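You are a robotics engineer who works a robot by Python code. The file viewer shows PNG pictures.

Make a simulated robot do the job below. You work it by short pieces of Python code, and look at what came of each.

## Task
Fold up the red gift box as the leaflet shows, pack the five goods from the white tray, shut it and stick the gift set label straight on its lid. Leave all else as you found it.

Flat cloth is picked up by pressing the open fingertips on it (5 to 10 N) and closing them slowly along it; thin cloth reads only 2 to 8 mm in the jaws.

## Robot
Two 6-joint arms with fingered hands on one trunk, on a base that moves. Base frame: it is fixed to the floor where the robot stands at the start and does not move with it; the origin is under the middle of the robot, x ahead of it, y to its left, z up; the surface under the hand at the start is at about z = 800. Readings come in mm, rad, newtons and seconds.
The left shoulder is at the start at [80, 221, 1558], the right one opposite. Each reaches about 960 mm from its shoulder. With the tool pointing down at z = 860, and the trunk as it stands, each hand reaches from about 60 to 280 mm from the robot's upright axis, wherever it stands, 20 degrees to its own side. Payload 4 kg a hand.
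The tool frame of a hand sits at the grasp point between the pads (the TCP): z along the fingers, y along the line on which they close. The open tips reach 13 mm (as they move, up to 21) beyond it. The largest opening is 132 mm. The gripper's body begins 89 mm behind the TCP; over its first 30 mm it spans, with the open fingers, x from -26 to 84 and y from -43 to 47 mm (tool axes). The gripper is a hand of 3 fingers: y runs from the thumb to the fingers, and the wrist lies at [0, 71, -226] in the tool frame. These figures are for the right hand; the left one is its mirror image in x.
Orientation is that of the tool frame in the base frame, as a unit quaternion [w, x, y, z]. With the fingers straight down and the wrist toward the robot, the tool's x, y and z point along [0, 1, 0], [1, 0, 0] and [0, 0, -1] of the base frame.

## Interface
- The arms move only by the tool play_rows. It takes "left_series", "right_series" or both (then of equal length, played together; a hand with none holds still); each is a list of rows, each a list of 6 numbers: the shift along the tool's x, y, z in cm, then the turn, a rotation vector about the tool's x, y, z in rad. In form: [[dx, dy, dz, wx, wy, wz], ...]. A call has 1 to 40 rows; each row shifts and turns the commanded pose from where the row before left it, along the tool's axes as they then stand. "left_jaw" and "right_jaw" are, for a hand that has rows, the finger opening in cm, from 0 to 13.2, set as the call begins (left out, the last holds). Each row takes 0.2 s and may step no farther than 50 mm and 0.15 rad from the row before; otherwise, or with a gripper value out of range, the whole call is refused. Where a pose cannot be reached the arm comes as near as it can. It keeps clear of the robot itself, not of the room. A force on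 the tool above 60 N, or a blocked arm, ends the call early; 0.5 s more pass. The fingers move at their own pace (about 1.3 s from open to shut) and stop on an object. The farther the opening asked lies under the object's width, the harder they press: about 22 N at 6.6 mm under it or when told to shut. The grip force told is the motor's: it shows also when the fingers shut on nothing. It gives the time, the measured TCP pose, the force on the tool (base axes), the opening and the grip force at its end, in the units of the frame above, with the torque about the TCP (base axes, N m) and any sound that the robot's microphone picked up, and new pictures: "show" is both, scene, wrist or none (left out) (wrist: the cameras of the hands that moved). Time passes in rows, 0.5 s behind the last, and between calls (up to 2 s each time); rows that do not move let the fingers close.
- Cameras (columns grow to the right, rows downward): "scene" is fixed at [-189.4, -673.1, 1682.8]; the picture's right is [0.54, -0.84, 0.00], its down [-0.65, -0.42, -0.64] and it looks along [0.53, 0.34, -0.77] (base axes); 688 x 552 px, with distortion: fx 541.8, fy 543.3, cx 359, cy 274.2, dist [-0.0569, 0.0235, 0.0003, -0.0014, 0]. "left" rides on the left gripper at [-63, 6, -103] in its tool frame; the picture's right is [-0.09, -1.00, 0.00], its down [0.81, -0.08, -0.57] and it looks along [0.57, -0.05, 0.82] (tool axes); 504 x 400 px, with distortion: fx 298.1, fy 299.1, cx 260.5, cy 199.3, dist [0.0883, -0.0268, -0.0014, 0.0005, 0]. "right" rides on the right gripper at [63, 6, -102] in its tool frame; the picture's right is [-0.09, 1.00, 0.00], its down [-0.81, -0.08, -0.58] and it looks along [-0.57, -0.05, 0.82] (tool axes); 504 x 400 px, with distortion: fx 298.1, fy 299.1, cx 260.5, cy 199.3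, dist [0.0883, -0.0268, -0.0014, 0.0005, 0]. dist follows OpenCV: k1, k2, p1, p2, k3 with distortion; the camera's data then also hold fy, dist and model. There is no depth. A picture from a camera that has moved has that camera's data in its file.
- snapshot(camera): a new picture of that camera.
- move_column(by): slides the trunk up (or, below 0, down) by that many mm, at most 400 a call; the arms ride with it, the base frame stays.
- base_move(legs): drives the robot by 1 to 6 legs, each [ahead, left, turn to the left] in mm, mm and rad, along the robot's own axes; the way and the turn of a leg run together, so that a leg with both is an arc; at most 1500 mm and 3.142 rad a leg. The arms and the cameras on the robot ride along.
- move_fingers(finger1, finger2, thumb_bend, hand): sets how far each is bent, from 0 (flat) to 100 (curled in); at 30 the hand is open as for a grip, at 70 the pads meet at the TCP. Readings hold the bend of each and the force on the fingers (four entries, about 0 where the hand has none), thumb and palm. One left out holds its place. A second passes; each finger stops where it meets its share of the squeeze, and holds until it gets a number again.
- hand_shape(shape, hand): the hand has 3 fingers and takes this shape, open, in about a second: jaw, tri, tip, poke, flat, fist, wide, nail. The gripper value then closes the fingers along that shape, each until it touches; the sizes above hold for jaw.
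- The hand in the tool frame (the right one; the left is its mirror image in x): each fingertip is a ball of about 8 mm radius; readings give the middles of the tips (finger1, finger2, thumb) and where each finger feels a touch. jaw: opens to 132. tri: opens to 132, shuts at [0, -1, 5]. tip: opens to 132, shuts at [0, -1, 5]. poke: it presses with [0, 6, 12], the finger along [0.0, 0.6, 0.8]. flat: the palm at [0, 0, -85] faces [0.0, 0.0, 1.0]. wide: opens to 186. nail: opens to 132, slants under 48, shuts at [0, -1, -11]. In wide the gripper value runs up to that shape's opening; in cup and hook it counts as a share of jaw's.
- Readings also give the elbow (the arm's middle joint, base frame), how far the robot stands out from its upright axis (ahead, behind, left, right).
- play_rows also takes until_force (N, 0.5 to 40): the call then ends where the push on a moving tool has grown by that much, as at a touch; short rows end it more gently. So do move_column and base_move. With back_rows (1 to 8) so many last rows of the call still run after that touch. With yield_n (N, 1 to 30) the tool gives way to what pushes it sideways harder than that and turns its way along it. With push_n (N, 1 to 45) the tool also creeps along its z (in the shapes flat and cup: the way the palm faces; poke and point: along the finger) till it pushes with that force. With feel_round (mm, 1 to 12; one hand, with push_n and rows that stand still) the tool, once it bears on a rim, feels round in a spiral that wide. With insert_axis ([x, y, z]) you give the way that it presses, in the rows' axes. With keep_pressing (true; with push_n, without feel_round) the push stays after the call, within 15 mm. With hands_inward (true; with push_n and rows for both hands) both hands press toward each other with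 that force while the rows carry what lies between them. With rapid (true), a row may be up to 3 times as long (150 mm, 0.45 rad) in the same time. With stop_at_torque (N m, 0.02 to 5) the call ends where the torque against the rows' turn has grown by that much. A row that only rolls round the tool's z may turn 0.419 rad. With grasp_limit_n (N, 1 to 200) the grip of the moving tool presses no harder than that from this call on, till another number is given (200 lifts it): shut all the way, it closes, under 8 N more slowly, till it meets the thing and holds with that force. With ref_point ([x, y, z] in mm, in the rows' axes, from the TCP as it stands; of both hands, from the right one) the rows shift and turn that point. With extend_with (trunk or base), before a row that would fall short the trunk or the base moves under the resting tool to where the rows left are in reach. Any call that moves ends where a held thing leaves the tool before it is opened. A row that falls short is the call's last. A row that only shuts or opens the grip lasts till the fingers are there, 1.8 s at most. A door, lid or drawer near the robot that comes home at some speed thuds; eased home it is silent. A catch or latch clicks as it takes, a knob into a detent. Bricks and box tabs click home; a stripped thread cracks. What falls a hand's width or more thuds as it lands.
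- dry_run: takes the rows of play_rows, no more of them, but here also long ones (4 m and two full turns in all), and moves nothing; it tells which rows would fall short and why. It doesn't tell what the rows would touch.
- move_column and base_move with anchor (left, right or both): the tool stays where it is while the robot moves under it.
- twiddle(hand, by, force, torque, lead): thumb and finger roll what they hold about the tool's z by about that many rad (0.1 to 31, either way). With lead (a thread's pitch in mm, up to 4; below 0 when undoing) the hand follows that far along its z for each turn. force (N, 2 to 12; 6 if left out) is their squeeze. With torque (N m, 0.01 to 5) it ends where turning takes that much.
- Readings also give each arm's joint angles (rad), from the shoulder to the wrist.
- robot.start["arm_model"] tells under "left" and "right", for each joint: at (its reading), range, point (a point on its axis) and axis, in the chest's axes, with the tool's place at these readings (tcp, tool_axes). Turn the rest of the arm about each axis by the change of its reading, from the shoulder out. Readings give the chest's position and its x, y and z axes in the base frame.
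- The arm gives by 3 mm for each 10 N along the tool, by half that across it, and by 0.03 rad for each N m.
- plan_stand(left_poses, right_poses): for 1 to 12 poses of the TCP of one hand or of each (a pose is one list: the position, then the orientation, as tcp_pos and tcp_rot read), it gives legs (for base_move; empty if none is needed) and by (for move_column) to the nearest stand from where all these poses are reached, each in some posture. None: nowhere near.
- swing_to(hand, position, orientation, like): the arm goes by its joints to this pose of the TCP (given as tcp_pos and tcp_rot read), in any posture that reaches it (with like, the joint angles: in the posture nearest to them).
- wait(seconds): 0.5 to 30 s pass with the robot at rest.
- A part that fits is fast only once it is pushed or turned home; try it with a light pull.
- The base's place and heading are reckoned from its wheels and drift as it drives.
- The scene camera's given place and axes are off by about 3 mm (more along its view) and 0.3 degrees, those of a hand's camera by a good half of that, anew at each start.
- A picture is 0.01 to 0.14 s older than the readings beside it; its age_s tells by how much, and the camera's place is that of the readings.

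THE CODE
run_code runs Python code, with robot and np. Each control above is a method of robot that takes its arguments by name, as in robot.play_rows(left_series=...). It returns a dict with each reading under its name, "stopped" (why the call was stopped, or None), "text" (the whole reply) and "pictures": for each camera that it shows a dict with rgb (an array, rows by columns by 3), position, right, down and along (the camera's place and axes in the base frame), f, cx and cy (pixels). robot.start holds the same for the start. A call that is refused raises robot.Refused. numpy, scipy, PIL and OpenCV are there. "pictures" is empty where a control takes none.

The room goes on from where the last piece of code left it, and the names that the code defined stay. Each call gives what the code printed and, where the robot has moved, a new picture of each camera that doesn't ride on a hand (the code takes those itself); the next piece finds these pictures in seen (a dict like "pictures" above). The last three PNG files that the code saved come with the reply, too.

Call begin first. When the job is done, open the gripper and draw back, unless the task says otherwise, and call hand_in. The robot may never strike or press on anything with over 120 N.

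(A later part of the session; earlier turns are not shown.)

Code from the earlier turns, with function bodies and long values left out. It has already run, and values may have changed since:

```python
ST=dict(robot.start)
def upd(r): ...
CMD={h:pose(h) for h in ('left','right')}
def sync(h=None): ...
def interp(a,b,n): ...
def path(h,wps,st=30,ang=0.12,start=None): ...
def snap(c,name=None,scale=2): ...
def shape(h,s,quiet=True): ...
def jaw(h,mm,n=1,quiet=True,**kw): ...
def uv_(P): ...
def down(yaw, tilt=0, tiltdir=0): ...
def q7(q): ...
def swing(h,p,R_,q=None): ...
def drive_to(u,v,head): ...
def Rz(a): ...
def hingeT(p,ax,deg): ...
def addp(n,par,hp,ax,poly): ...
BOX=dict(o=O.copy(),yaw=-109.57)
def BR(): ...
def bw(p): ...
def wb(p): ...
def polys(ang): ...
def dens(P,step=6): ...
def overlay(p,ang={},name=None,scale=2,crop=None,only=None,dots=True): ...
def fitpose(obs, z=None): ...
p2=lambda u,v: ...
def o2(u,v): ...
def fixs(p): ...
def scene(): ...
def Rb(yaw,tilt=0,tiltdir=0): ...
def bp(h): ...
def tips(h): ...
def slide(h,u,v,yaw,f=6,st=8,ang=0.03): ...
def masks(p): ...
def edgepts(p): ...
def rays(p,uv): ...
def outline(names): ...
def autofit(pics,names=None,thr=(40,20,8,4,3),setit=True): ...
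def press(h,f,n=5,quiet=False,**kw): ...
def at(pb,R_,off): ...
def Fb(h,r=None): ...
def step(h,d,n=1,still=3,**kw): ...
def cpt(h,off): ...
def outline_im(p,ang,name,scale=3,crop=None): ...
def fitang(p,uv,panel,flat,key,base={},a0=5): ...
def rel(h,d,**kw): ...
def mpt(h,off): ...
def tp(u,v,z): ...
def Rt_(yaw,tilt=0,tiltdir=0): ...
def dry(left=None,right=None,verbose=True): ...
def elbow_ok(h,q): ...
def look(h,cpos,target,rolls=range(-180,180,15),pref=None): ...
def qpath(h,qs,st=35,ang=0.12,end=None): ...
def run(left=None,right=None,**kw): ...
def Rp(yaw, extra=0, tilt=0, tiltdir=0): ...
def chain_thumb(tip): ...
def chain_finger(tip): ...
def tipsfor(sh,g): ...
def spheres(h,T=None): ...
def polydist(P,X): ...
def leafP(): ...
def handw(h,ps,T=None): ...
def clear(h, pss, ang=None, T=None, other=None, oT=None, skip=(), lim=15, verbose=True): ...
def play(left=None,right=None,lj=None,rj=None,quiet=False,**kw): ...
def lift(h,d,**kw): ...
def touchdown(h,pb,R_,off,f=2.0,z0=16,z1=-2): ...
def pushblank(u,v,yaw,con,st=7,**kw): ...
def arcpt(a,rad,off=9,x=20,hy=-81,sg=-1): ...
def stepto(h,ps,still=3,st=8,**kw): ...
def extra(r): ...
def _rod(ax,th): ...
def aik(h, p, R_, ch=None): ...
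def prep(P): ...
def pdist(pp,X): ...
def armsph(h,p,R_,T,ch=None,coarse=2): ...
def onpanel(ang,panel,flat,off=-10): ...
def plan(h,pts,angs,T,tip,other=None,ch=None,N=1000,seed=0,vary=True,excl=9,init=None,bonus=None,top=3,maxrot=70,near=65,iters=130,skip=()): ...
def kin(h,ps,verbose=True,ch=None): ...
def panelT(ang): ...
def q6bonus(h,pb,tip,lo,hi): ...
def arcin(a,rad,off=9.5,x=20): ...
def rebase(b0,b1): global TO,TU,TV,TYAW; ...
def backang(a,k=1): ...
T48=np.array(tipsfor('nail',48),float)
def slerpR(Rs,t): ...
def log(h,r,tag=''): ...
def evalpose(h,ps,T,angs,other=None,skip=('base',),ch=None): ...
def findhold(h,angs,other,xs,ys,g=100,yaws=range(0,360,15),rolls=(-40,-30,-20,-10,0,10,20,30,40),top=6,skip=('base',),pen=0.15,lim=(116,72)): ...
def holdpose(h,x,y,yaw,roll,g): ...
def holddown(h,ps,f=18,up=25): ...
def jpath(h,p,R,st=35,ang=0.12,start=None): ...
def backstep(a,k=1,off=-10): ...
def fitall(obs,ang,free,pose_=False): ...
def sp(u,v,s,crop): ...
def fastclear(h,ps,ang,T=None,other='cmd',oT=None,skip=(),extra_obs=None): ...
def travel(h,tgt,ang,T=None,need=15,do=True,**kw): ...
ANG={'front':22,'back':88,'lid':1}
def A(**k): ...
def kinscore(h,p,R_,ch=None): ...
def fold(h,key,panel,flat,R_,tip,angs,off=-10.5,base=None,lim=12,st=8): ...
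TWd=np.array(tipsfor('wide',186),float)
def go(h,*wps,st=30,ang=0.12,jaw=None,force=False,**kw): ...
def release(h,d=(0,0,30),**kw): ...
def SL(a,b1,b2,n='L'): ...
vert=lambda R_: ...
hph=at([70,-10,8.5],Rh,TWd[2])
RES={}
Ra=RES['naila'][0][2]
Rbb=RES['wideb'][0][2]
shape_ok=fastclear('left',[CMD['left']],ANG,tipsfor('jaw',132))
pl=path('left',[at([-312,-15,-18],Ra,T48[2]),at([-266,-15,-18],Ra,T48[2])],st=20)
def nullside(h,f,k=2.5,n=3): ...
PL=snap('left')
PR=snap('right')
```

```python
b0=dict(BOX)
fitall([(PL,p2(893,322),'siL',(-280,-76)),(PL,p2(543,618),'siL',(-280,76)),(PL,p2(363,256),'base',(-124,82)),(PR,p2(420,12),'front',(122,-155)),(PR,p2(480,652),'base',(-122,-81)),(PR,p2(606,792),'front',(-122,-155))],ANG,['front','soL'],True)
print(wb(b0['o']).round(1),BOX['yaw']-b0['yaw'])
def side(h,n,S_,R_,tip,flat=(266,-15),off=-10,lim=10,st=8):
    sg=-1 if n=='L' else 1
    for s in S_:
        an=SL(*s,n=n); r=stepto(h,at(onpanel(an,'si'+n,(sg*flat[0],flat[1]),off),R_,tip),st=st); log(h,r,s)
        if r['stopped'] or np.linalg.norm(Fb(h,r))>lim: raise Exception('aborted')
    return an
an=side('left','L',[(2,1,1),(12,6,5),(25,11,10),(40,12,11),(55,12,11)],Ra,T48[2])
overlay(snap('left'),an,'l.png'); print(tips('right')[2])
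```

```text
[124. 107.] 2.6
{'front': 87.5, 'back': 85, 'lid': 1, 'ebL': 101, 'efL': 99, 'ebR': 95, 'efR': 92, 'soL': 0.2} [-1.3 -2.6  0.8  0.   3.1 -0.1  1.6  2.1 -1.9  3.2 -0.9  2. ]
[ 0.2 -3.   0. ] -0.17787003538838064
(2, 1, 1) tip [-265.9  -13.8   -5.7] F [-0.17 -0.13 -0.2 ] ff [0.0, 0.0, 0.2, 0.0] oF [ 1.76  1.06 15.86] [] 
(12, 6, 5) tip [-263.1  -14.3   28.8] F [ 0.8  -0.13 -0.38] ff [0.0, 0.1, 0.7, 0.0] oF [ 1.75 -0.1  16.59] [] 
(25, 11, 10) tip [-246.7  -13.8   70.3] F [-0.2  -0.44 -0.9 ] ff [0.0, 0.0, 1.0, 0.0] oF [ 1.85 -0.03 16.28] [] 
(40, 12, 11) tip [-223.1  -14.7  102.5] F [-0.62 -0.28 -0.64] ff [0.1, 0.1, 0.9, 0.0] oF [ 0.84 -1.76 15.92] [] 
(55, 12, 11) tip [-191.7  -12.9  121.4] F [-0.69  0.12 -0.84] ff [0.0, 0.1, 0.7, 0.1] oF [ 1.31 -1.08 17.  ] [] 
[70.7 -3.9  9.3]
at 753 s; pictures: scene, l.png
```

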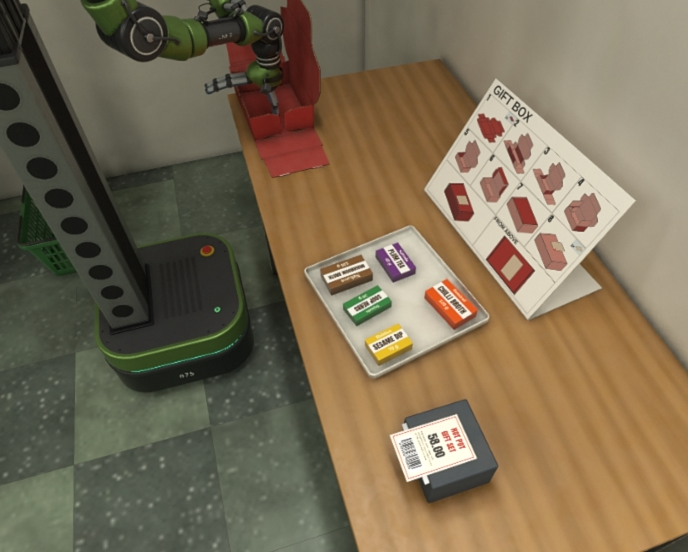

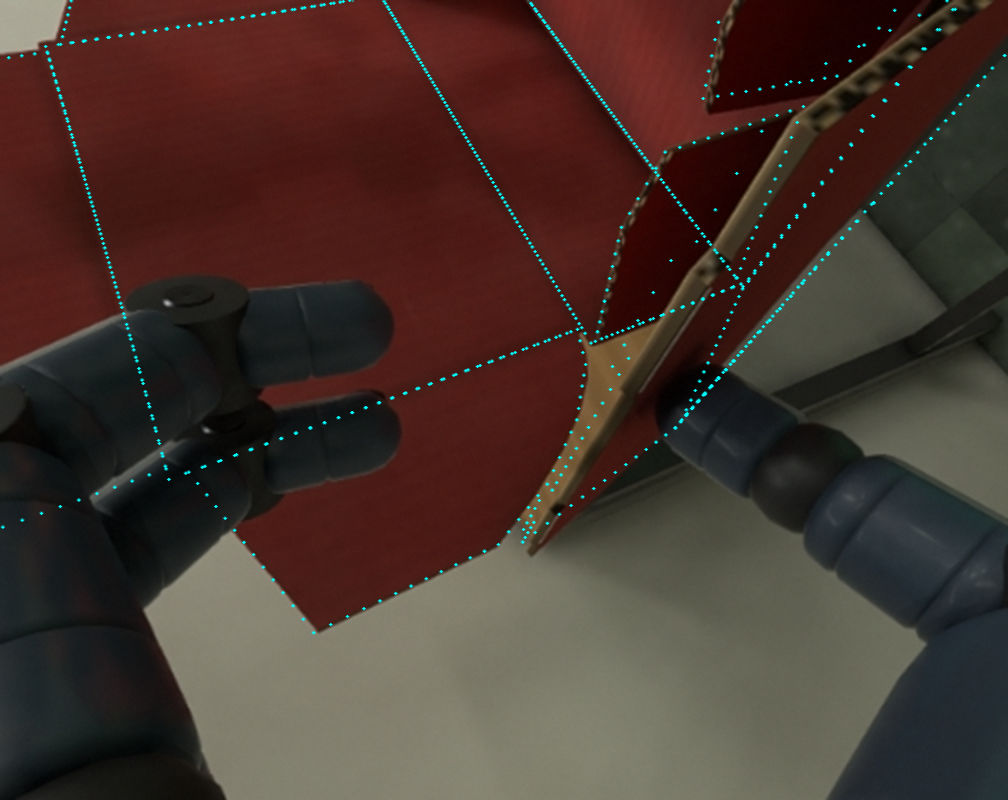

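```python
an=side('left','L',[(68,12,11),(80,12,11),(90,12,11),(90,20,18),(90,30,26)],Ra,T48[2])
overlay(snap('left'),an,'l0.png')
for i in range(4):
    r=upd(robot.wait(seconds=8)); print(Fb('left',r),ST['left_finger forces'][4],Fb('right',r))
overlay(snap('left'),an,'l.png'); overlay(scene(),an,'s.png',4,(190,0,430,190));
```

```text
(68, 12, 11) tip [-163.2  -14.7  134.6] F [-0.71  0.11 -0.33] ff [0.0, 0.1, 0.8, 0.0] oF [ 1.67  1.26 15.93] [] 
(80, 12, 11) tip [-132.9  -13.9  138.1] F [-0.77  0.12 -0.41] ff [0.0, 0.1, 0.9, 0.0] oF [ 1.12 -0.3  16.32] [] 
(90, 12, 11) tip [-108.8  -13.8  139. ] F [-1.85  0.24 -0.07] ff [0.0, 0.0, 1.7, 0.1] oF [ 1.51 -1.35 16.39] [] 
(90, 20, 18) tip [-93.3 -13.9 134.2] F [-2.31  0.1   0.89] ff [0.0, 0.0, 2.1, 0.0] oF [ 1.54  3.02 15.44] [] 
(90, 30, 26) tip [-77.9 -14.1 121.9] F [-1.24  0.03  1.59] ff [0.0, 0.0, 2.1, 0.0] oF [ 1.6   1.38 15.83] [] 
[-0.84  0.32  1.07] 1.1 [ 1.25  0.17 16.1 ]
[-0.53 -0.06  1.14] 1.1 [ 1.16 -0.07 16.21]
[-0.49  0.02  0.96] 0.9 [ 1.18  0.31 16.03]
[-0.42  0.11  1.03] 1.0 [ 0.98 -0.33 16.33]
at 793 s; pictures: scene, l0.png, l.png, s.png
```

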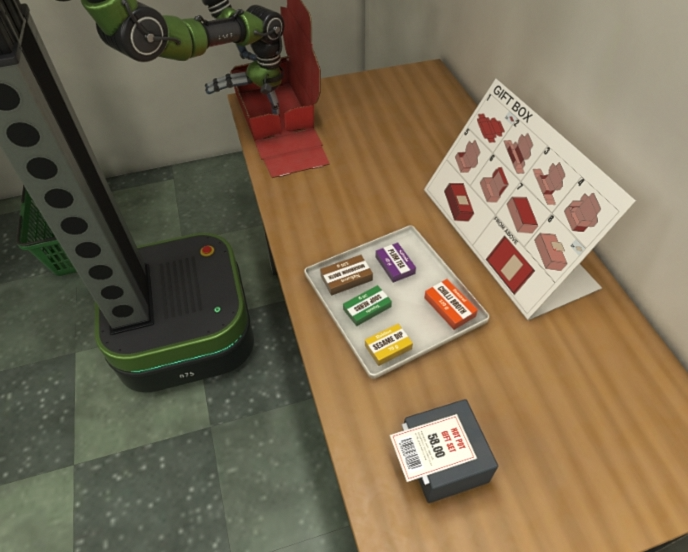

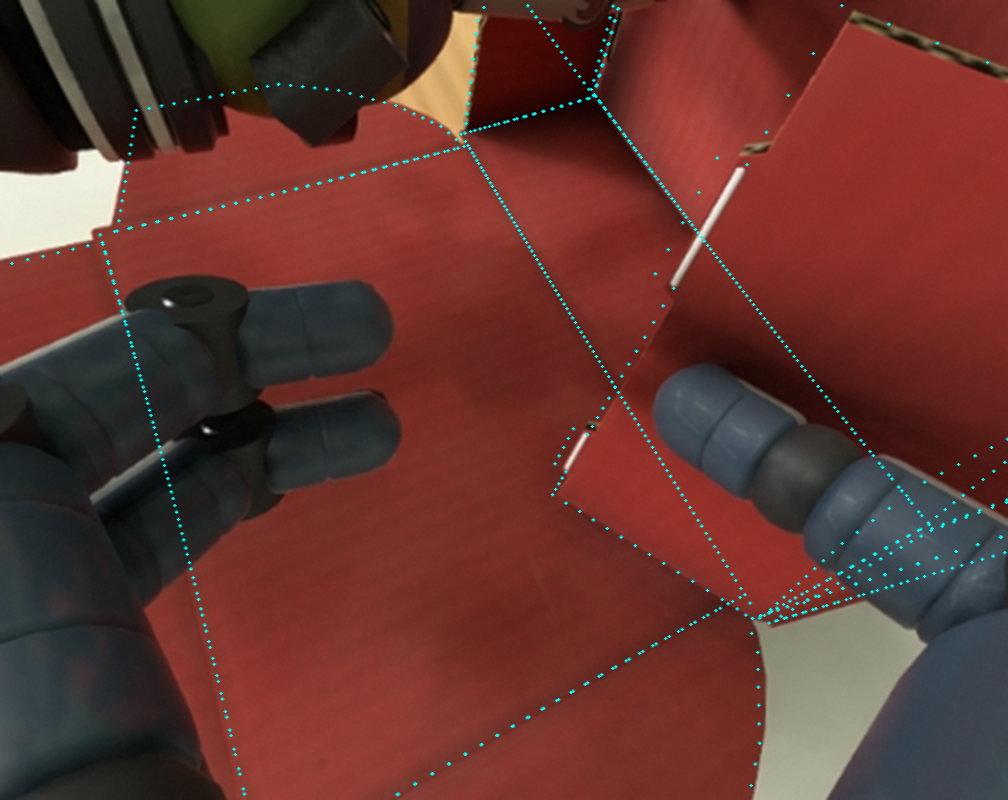

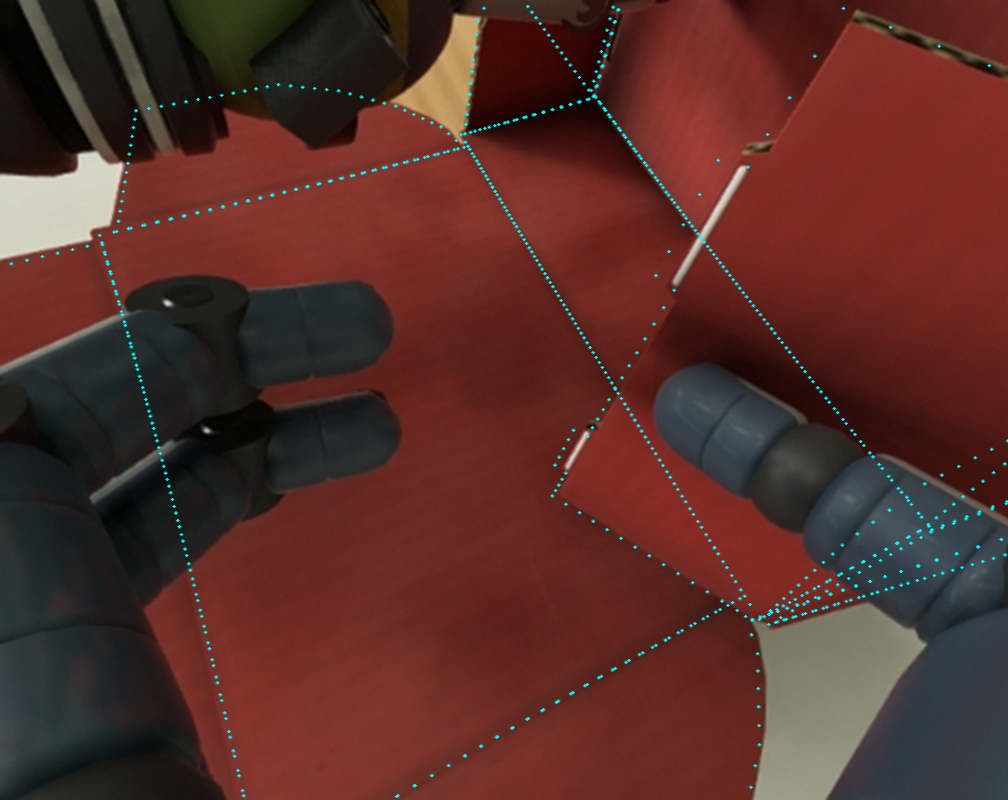

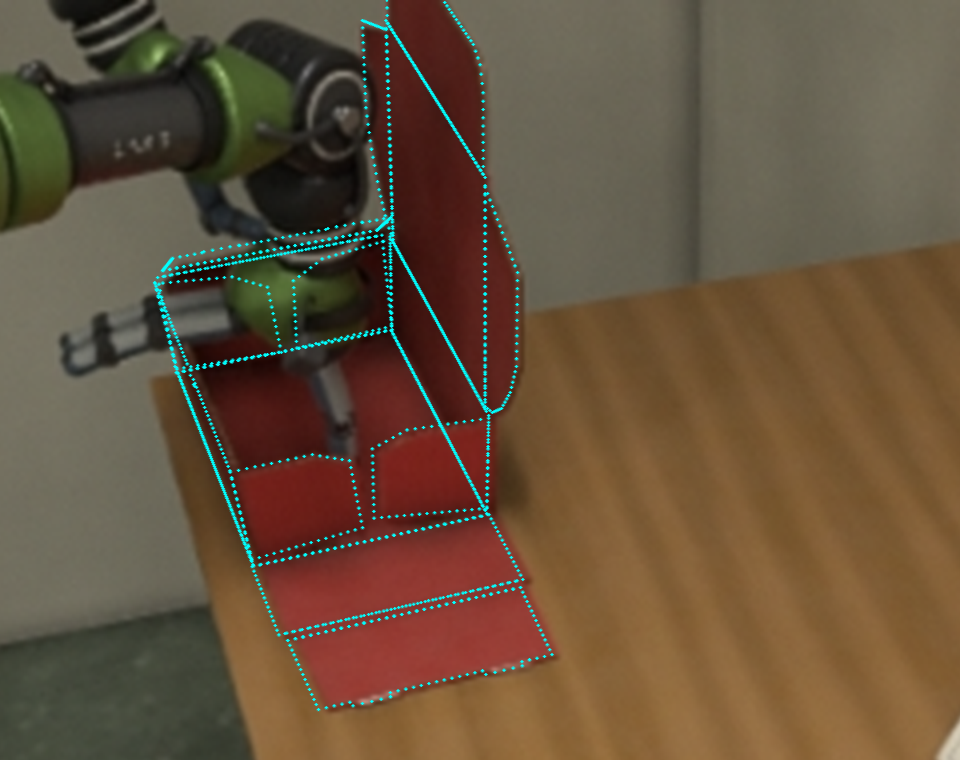

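```python
an=side('left','L',[(90,14,13),(80,12,11),(66,10,9),(55,10,9)],Ra,T48[2])
lift('left',[-45,0,10])
PL=snap('left'); overlay(PL,SL(72,11,10),'l.png');
```

```text
(90, 14, 13) tip [-104.4  -14.   137.7] F [-0.04  0.23  0.27] ff [0.0, 0.0, 0.3, 0.0] oF [ 0.71 -1.29 16.97] [] 
(80, 12, 11) tip [-132.9  -16.2  140.3] F [-0.2   0.25  0.23] ff [0.0, 0.0, 0.2, 0.1] oF [ 1.53  2.91 14.49] [] 
(66, 10, 9) tip [-170.4  -14.2  132.6] F [-0.44 -0.09 -0.41] ff [0.0, 0.1, 0.0, 0.1] oF [ 0.84 -0.82 16.53] [] 
(55, 10, 9) tip [-195.5  -14.3  120.3] F [-0.35  0.4   0.17] ff [0.1, 0.0, 0.0, 0.0] oF [ 1.35 -0.93 16.45] []
at 800 s; pictures: scene, l.png
```

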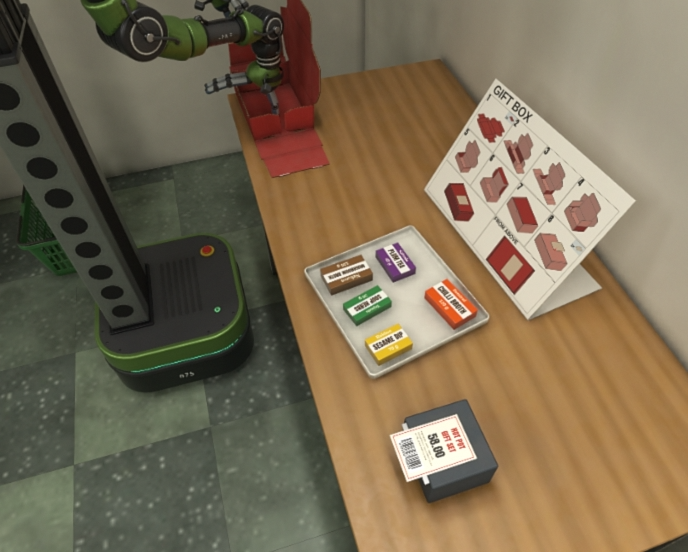

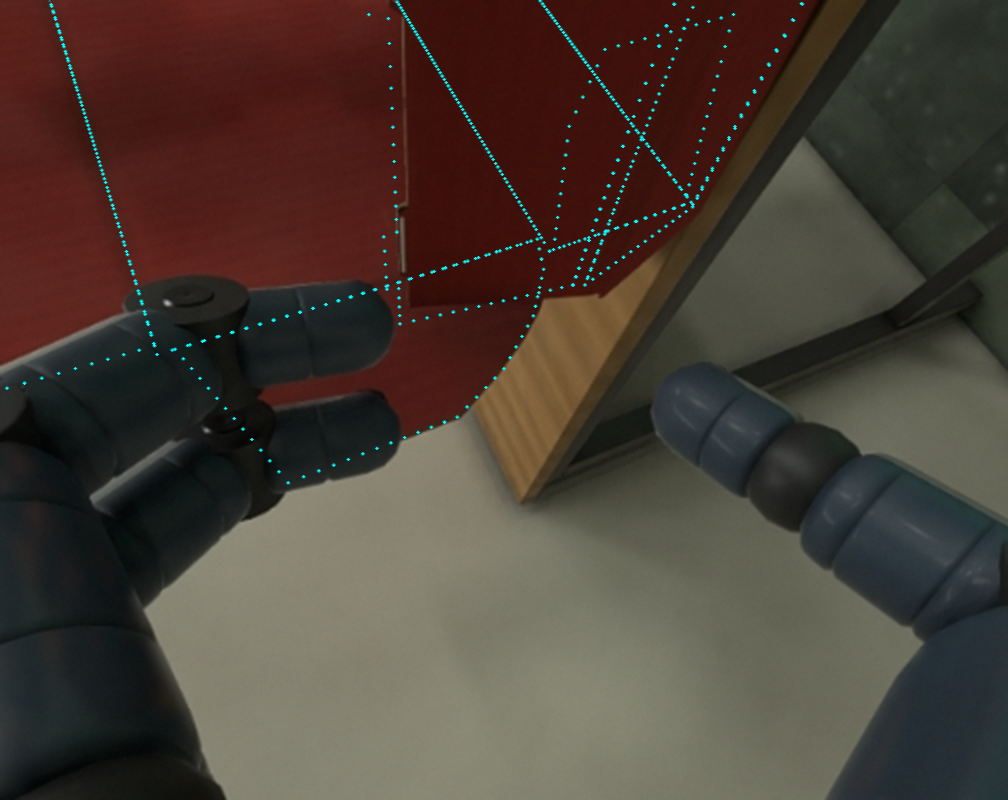

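```python
print(BOX, ANG)
print(Rbb, Ra)
p=scene()
overlay(p,A(**SL(68,13,12,n='L')) if isinstance(SL(68,13,12,n='L'),dict) and 'front' not in SL(68,13,12,n='L') else SL(68,13,12,n='L'),'s.png',4,(190,0,430,190))
```

```text
{'o': array([780.13436262, 269.61654088, 802.        ]), 'yaw': np.float64(-125.37744939543558)} {'front': 87, 'back': 85, 'lid': 1, 'ebL': 101, 'efL': 99, 'ebR': 95, 'efR': 92}
[[-0.91256161 -0.04191293  0.40678571]
 [ 0.16110715  0.87743836  0.45182564]
 [-0.37586672  0.47785482 -0.79396409]] [[ 0.97157725 -0.21585103 -0.09719042]
 [-0.185162   -0.43715282 -0.8801207 ]
 [ 0.1474879   0.87310122 -0.46469514]]
at 800 s; pictures: s.png
```

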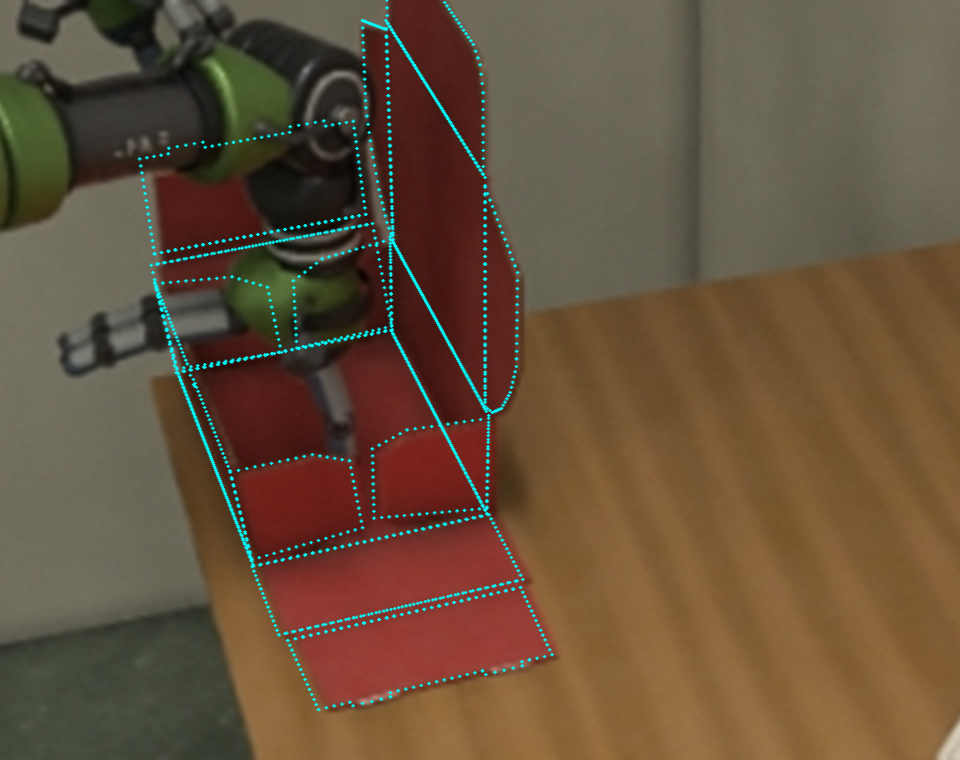

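```python
an0=SL(68,13,12)
print('left',bp('left'),tips('left'), aik('left',*CMD['left'])[0].round(2))
print('right',bp('right'),tips('right'), Fb('right'), aik('right',*CMD['right'])[0].round(2))
clear('left',CMD['left'],an0,TWd,oT=TWd,lim=40)
S=[(68,13,12),(74,13,12),(80,13,12),(85,13,12),(90,14,13),(90,32,28),(90,48,44),(90,63,59),(90,77,73)]
pss=[at(onpanel(SL(*s),'siL',(-268,-15),-10),Rbb,TWd[2]) for s in S]
for s in S: print(s,onpanel(SL(*s),'siL',(-268,-15),-10).round())
kin('left',pss)
clear('left',pss,[SL(*s) for s in S],TWd,oT=TWd,lim=25)
print((BR().T@Rbb).round(2))
```

```text
left [-218.1   -5.5  152.8] [[-206.9  -18.   184. ]
 [-217.     2.5  186.8]
 [-242.1  -13.1  129.2]] [[ 0.71 -0.11  1.62  0.4  -1.46 -1.86]]
right [ 61.6 -94.3  63.2] [[  66.5 -166.4  136.1]
 [  42.2 -163.5  136.5]
 [  71.    -5.2    8.9]] [ 1.23 -2.07 17.3 ] [[-0.57  0.21  1.13  0.   -1.34 -2.52]]
left clear []
(68, 13, 12) [-160.  -15.  139.]
(74, 13, 12) [-146.  -15.  142.]
(80, 13, 12) [-131.  -15.  143.]
(85, 13, 12) [-118.  -15.  143.]
(90, 14, 13) [-104.  -15.  142.]
(90, 32, 28) [-73. -15. 121.]
(90, 48, 44) [-58. -15.  89.]
(90, 63, 59) [-61. -15.  56.]
(90, 77, 73) [-78. -15.  30.]
left kin min 39.4 at 0/9 q [ 0.05 -0.38  2.04 -0.02 -1.25  1.99] slack 180 maxjump 0.13 end [-0.28 -0.3   1.66 -0.18 -0.98  2.39]
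left clear [(0.4, 'siL', 'th2', 0), (22.0, 'base', 'th2', 8), (24.0, 'table', 'th2', 8), (24.2, 'siL', 'thk', 0), (24.7, 'siL', 'th1', 0), (24.8, 'efL', 'th2', 8)]
[[ 0.4  -0.69 -0.6 ]
 [-0.84 -0.54  0.07]
 [-0.38  0.48 -0.79]]
at 800 s; pictures: none, as the robot has not moved
```

```python
shape('left','wide')
tgt=at(onpanel(an0,'siL',(-268,-15),-28),Rbb,TWd[2])
try:
    ps=travel('left',tgt,an0,TWd,do=False)
    print(fastclear('left',ps,an0,TWd,oT=TWd).min(0))
    kin('left',ps)
except Exception as e: print('EXC',e)
```

```text
left jpath n 34 q [ 0.71 -0.11  1.63  0.41 -1.47 -1.87] -> [ 0.13 -0.38  2.05  0.02 -1.25  1.9 ] zmin 959
left travel bump [0, 0, 0] minclear 19 rows 34
[135.59582193 674.57771974  18.56944053 152.80593863 999.        ]
left kin min 30.5 at 30/34 q [ 0.18 -0.36  2.01  0.05 -1.27  1.57] slack 176 maxjump 0.11 end [ 0.13 -0.38  2.05  0.02 -1.25  1.9 ]
at 801 s; pictures: scene
```

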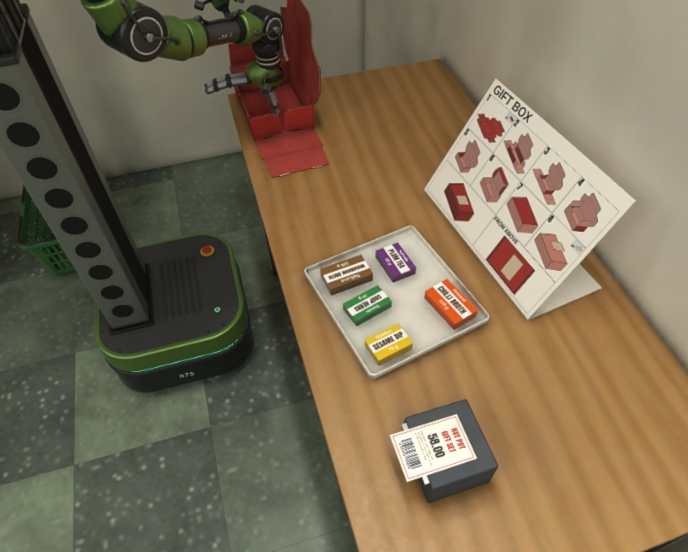

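```python
r=run(left=ps,quiet=True); log('left',r)
pl=snap('left','l0.png')
overlay(pl,an0,'l.png',2)
p=scene(); overlay(p,an0,'s.png',4,(190,0,430,190))
```

```text
tip [-177.5  -14.3  139.7] F [-0.64  0.04  0.5 ] ff [0.0, 0.0, 0.0, 0.0] oF [ 0.46  1.43 17.  ] []
at 809 s; pictures: scene, l0.png, l.png, s.png
```

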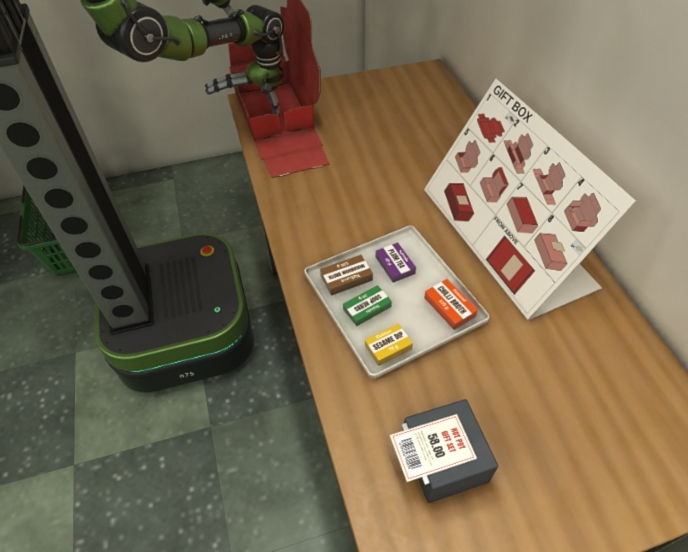

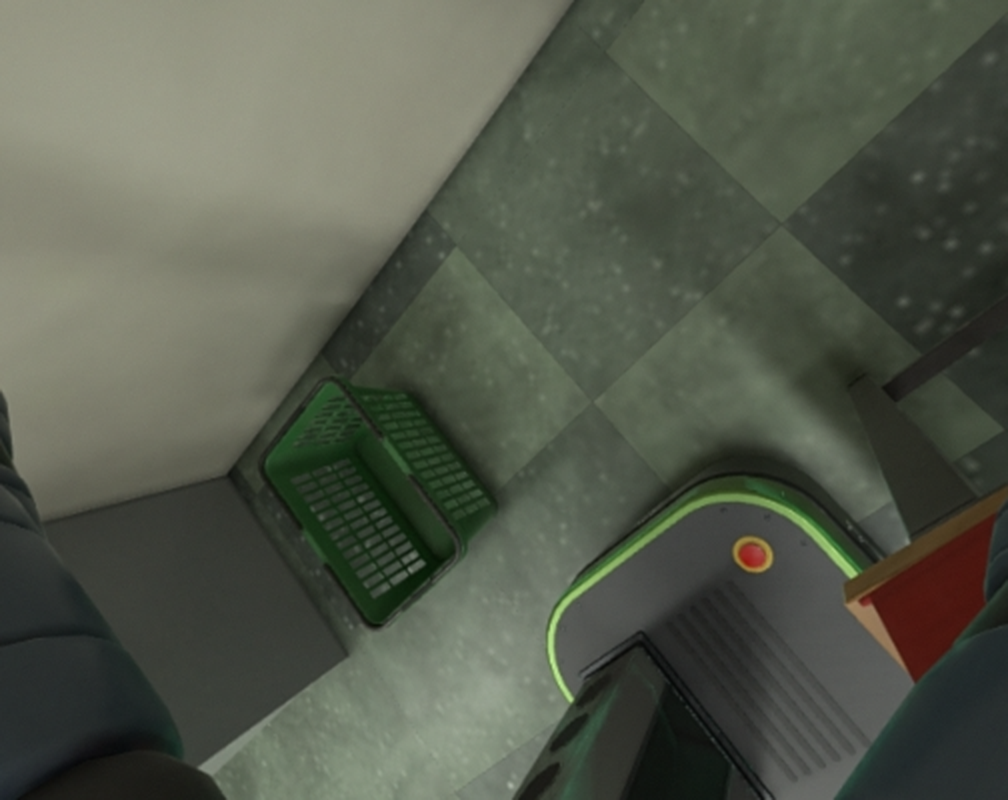

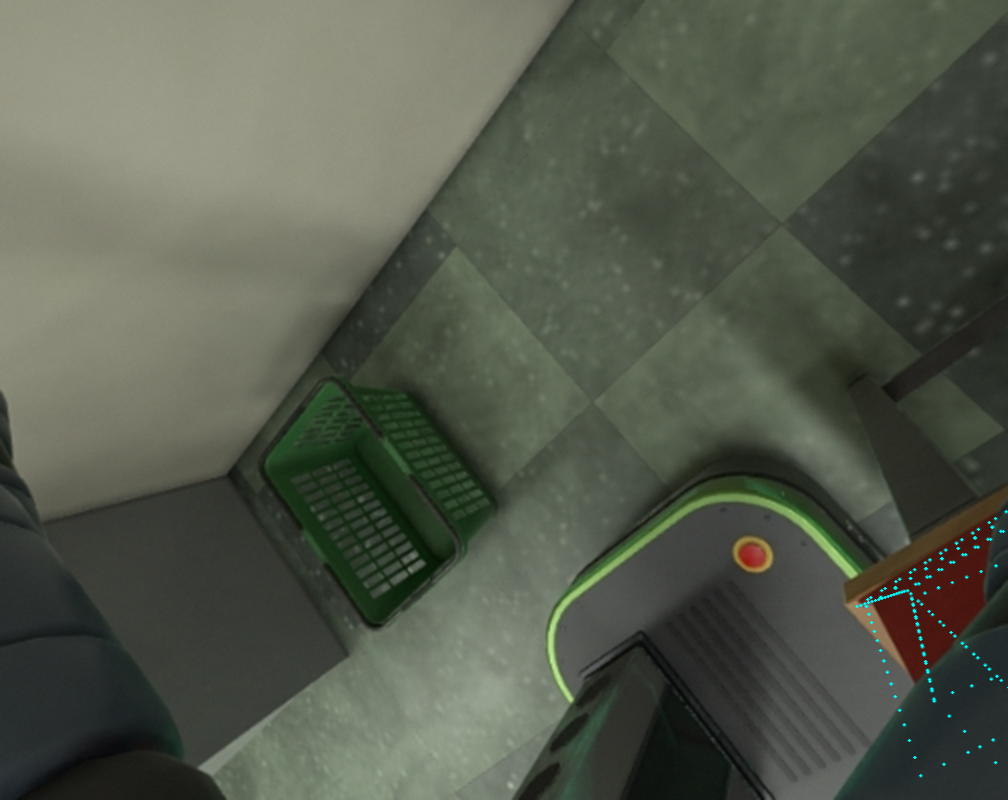

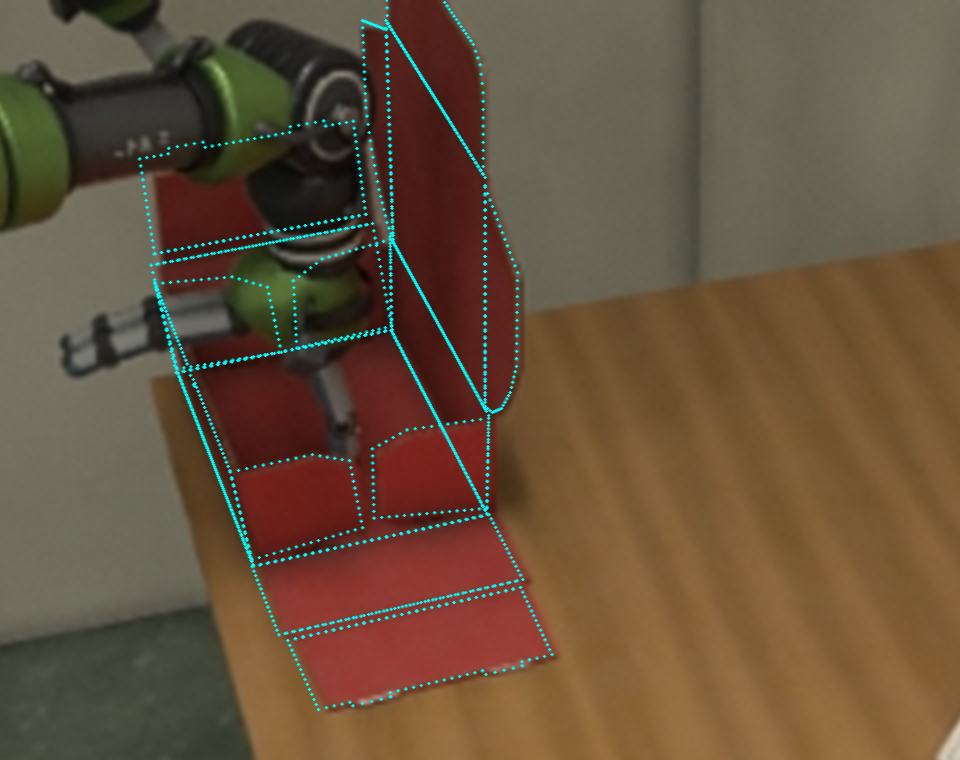

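```python
an=side('left','L',[(68,13,12),(74,13,12),(80,13,12),(85,13,12),(90,14,13),(90,22,20),(90,32,28)],Rbb,TWd[2],flat=(266,-15))
p=scene(); overlay(p,an,'s.png',4,(190,0,430,190))
```

```text
(68, 13, 12) tip [-159.5  -15.2  135.5] F [ 0.05  0.17 -0.25] ff [0.1, 0.0, 0.0, 0.1] oF [ 0.55 -1.48 16.65] [] 
(74, 13, 12) tip [-144.9  -14.7  137.6] F [ 0.1  -0.2   0.05] ff [0.0, 0.0, 0.0, 0.0] oF [ 0.61  0.   16.76] [] 
(80, 13, 12) tip [-130.7  -15.4  140.9] F [0.1  0.45 0.31] ff [0.0, 0.0, 0.0, 0.1] oF [ 0.14 -1.9  17.05] [] 
(85, 13, 12) tip [-116.9  -15.1  140.7] F [-0.34  0.    0.18] ff [0.0, 0.1, 0.3, 0.1] oF [ 0.18 -2.46 16.8 ] [] 
(90, 14, 13) tip [-104.6  -13.   138.4] F [-0.35 -0.25 -0.04] ff [0.0, 0.1, 0.4, 0.1] oF [ 0.84  1.98 15.11] [] 
(90, 22, 20) tip [-89.1 -14.2 132.3] F [-0.36  0.01  0.31] ff [0.0, 0.0, 0.5, 0.0] oF [ 0.42 -1.38 16.63] [] 
(90, 32, 28) tip [-70.2 -13.8 119.5] F [-0.5   0.16  1.02] ff [0.0, 0.0, 1.4, 0.0] oF [ 1.25  2.65 15.33] []
at 821 s; pictures: scene, s.png
```

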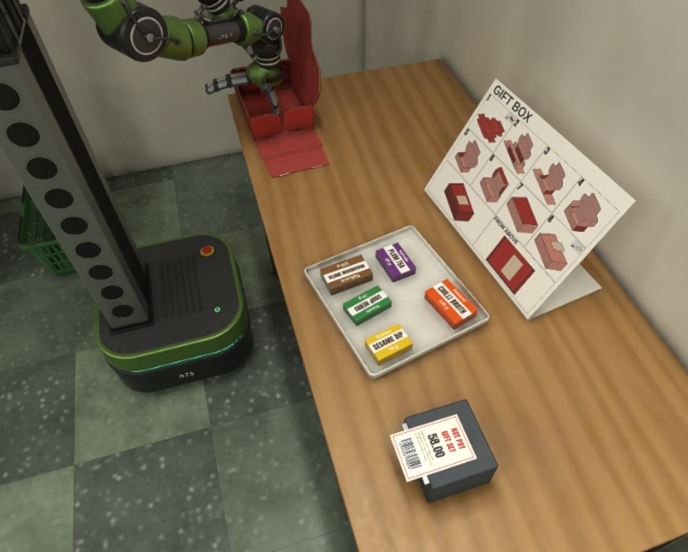

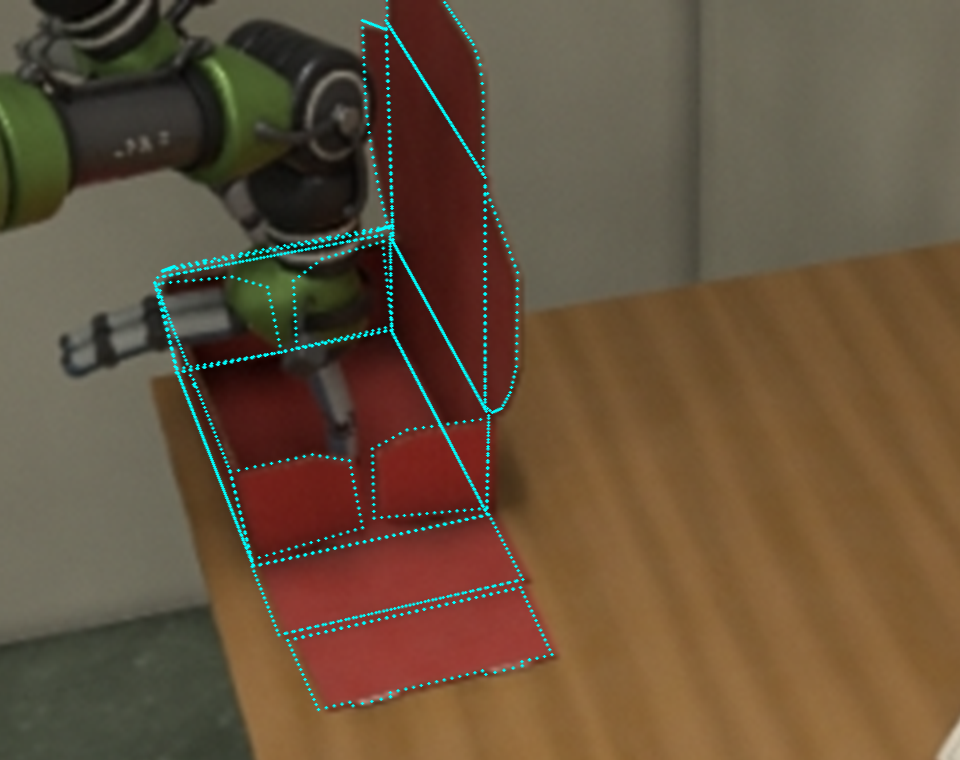

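```python
pr=snap('right','r0.png'); overlay(pr,an,'r.png',2)
pl=snap('left','l0.png'); overlay(pl,an,'l.png',2)
```

```text
at 821 s; pictures: r.png, l0.png, l.png
```

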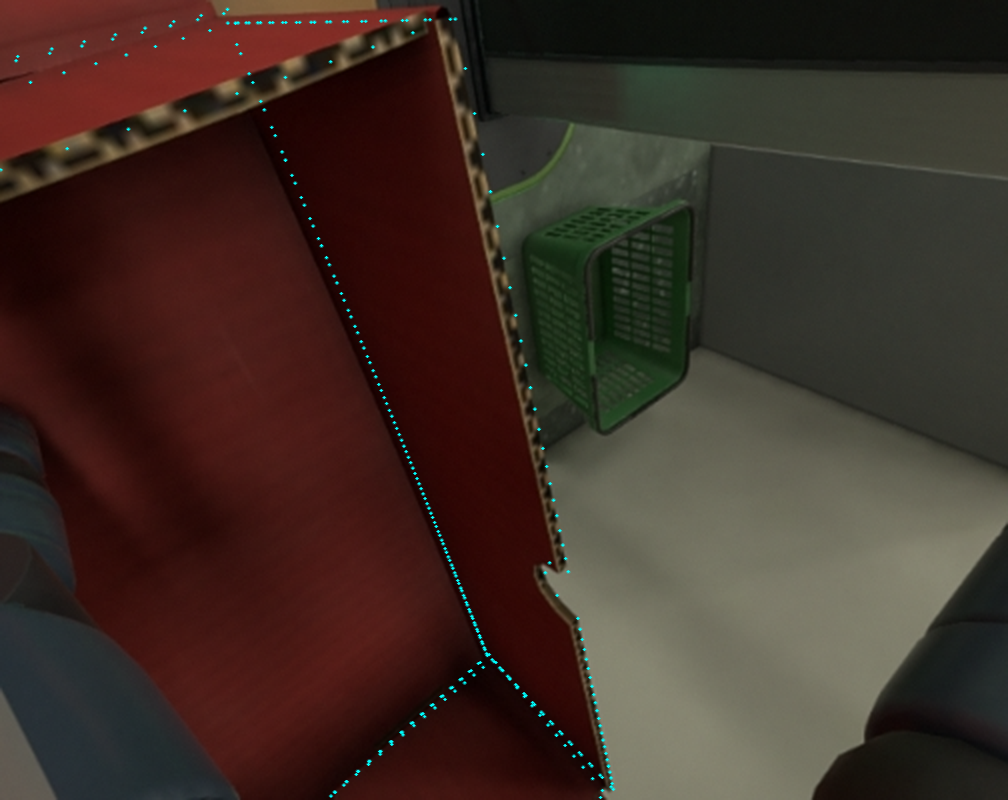

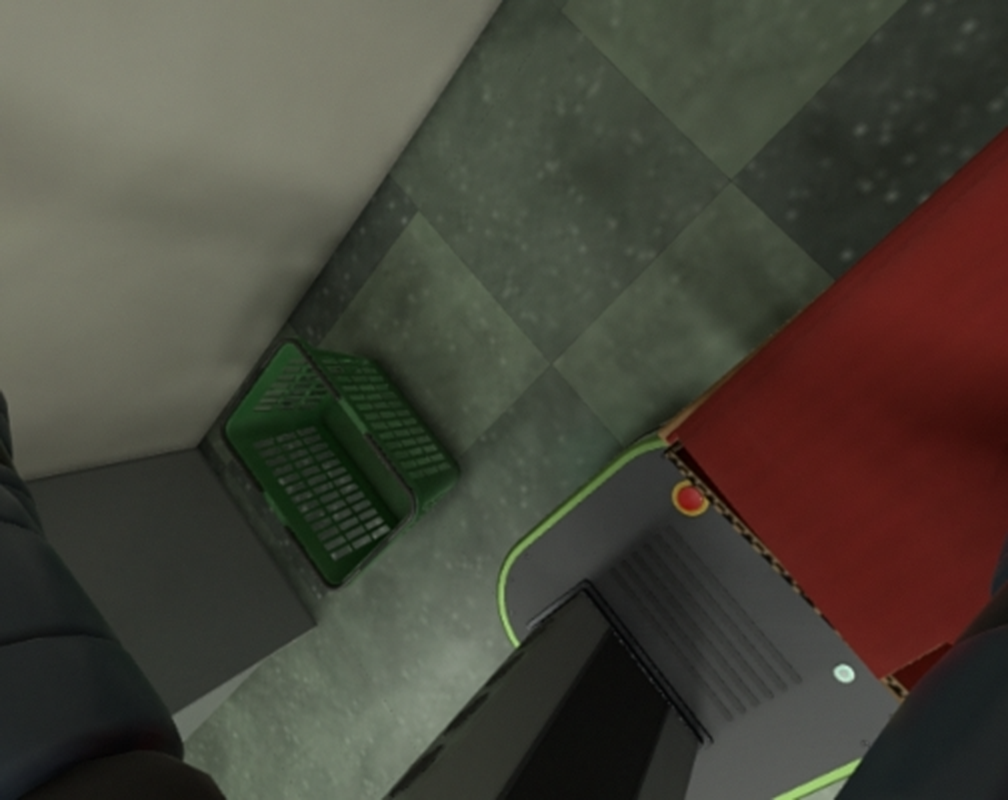

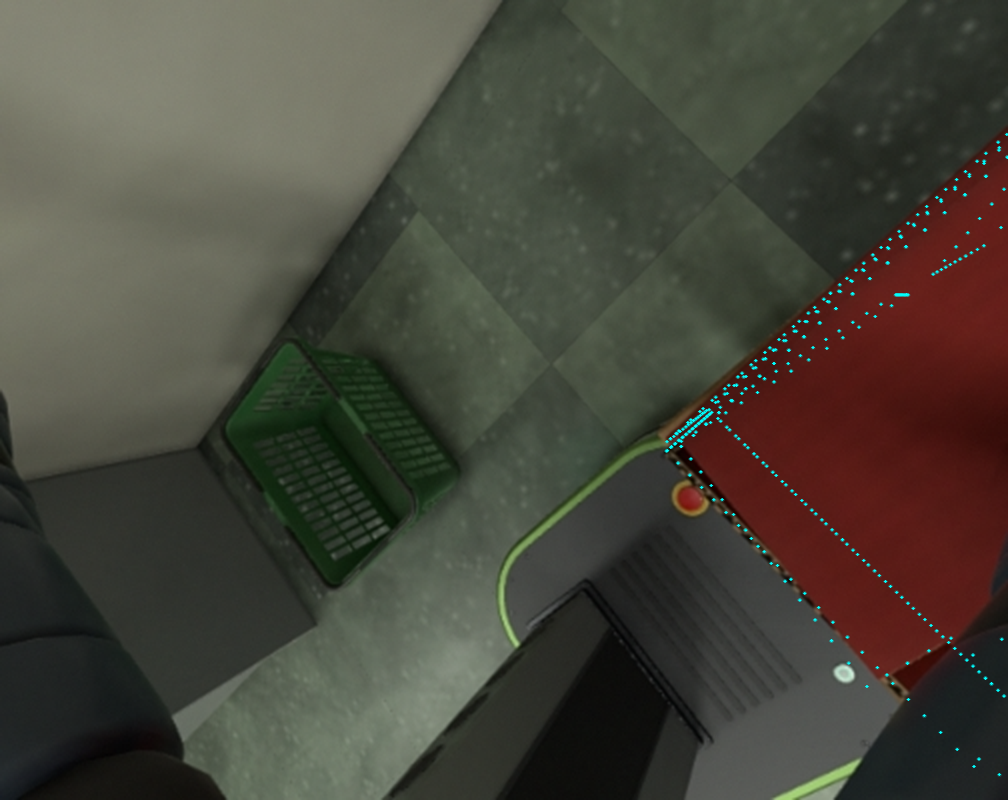

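```python
an=side('left','L',[(90,40,36),(90,48,44),(90,55,52),(90,63,59)],Rbb,TWd[2],flat=(266,-15))
p=scene(); overlay(p,an,'s.png',4,(190,0,430,190))
pr=snap('right','r0.png'); overlay(pr,an,'r.png',2)
pl=snap('left','l0.png'); overlay(pl,an,'l.png',2)
```

```text
(90, 40, 36) tip [-62.9 -14.5 104.4] F [0.29 0.27 1.67] ff [0.0, 0.1, 2.5, 0.1] oF [ 0.43 -0.58 16.41] [] 
(90, 48, 44) tip [-58.4 -13.6  87.1] F [0.91 0.48 1.3 ] ff [0.0, 0.0, 1.5, 0.0] oF [ 0.44 -1.65 16.64] [] 
(90, 55, 52) tip [-55.5 -12.8  72.4] F [ 0.65 -0.33  1.36] ff [0.0, 0.1, 1.6, 0.0] oF [ 0.76 -0.41 16.36] [] 
(90, 63, 59) tip [-59.9 -13.1  56. ] F [ 0.42 -0.72  1.53] ff [0.0, 0.0, 1.3, 0.0] oF [ 1.11  3.61 15.17] []
at 828 s; pictures: scene, r.png, l0.png, l.png
```

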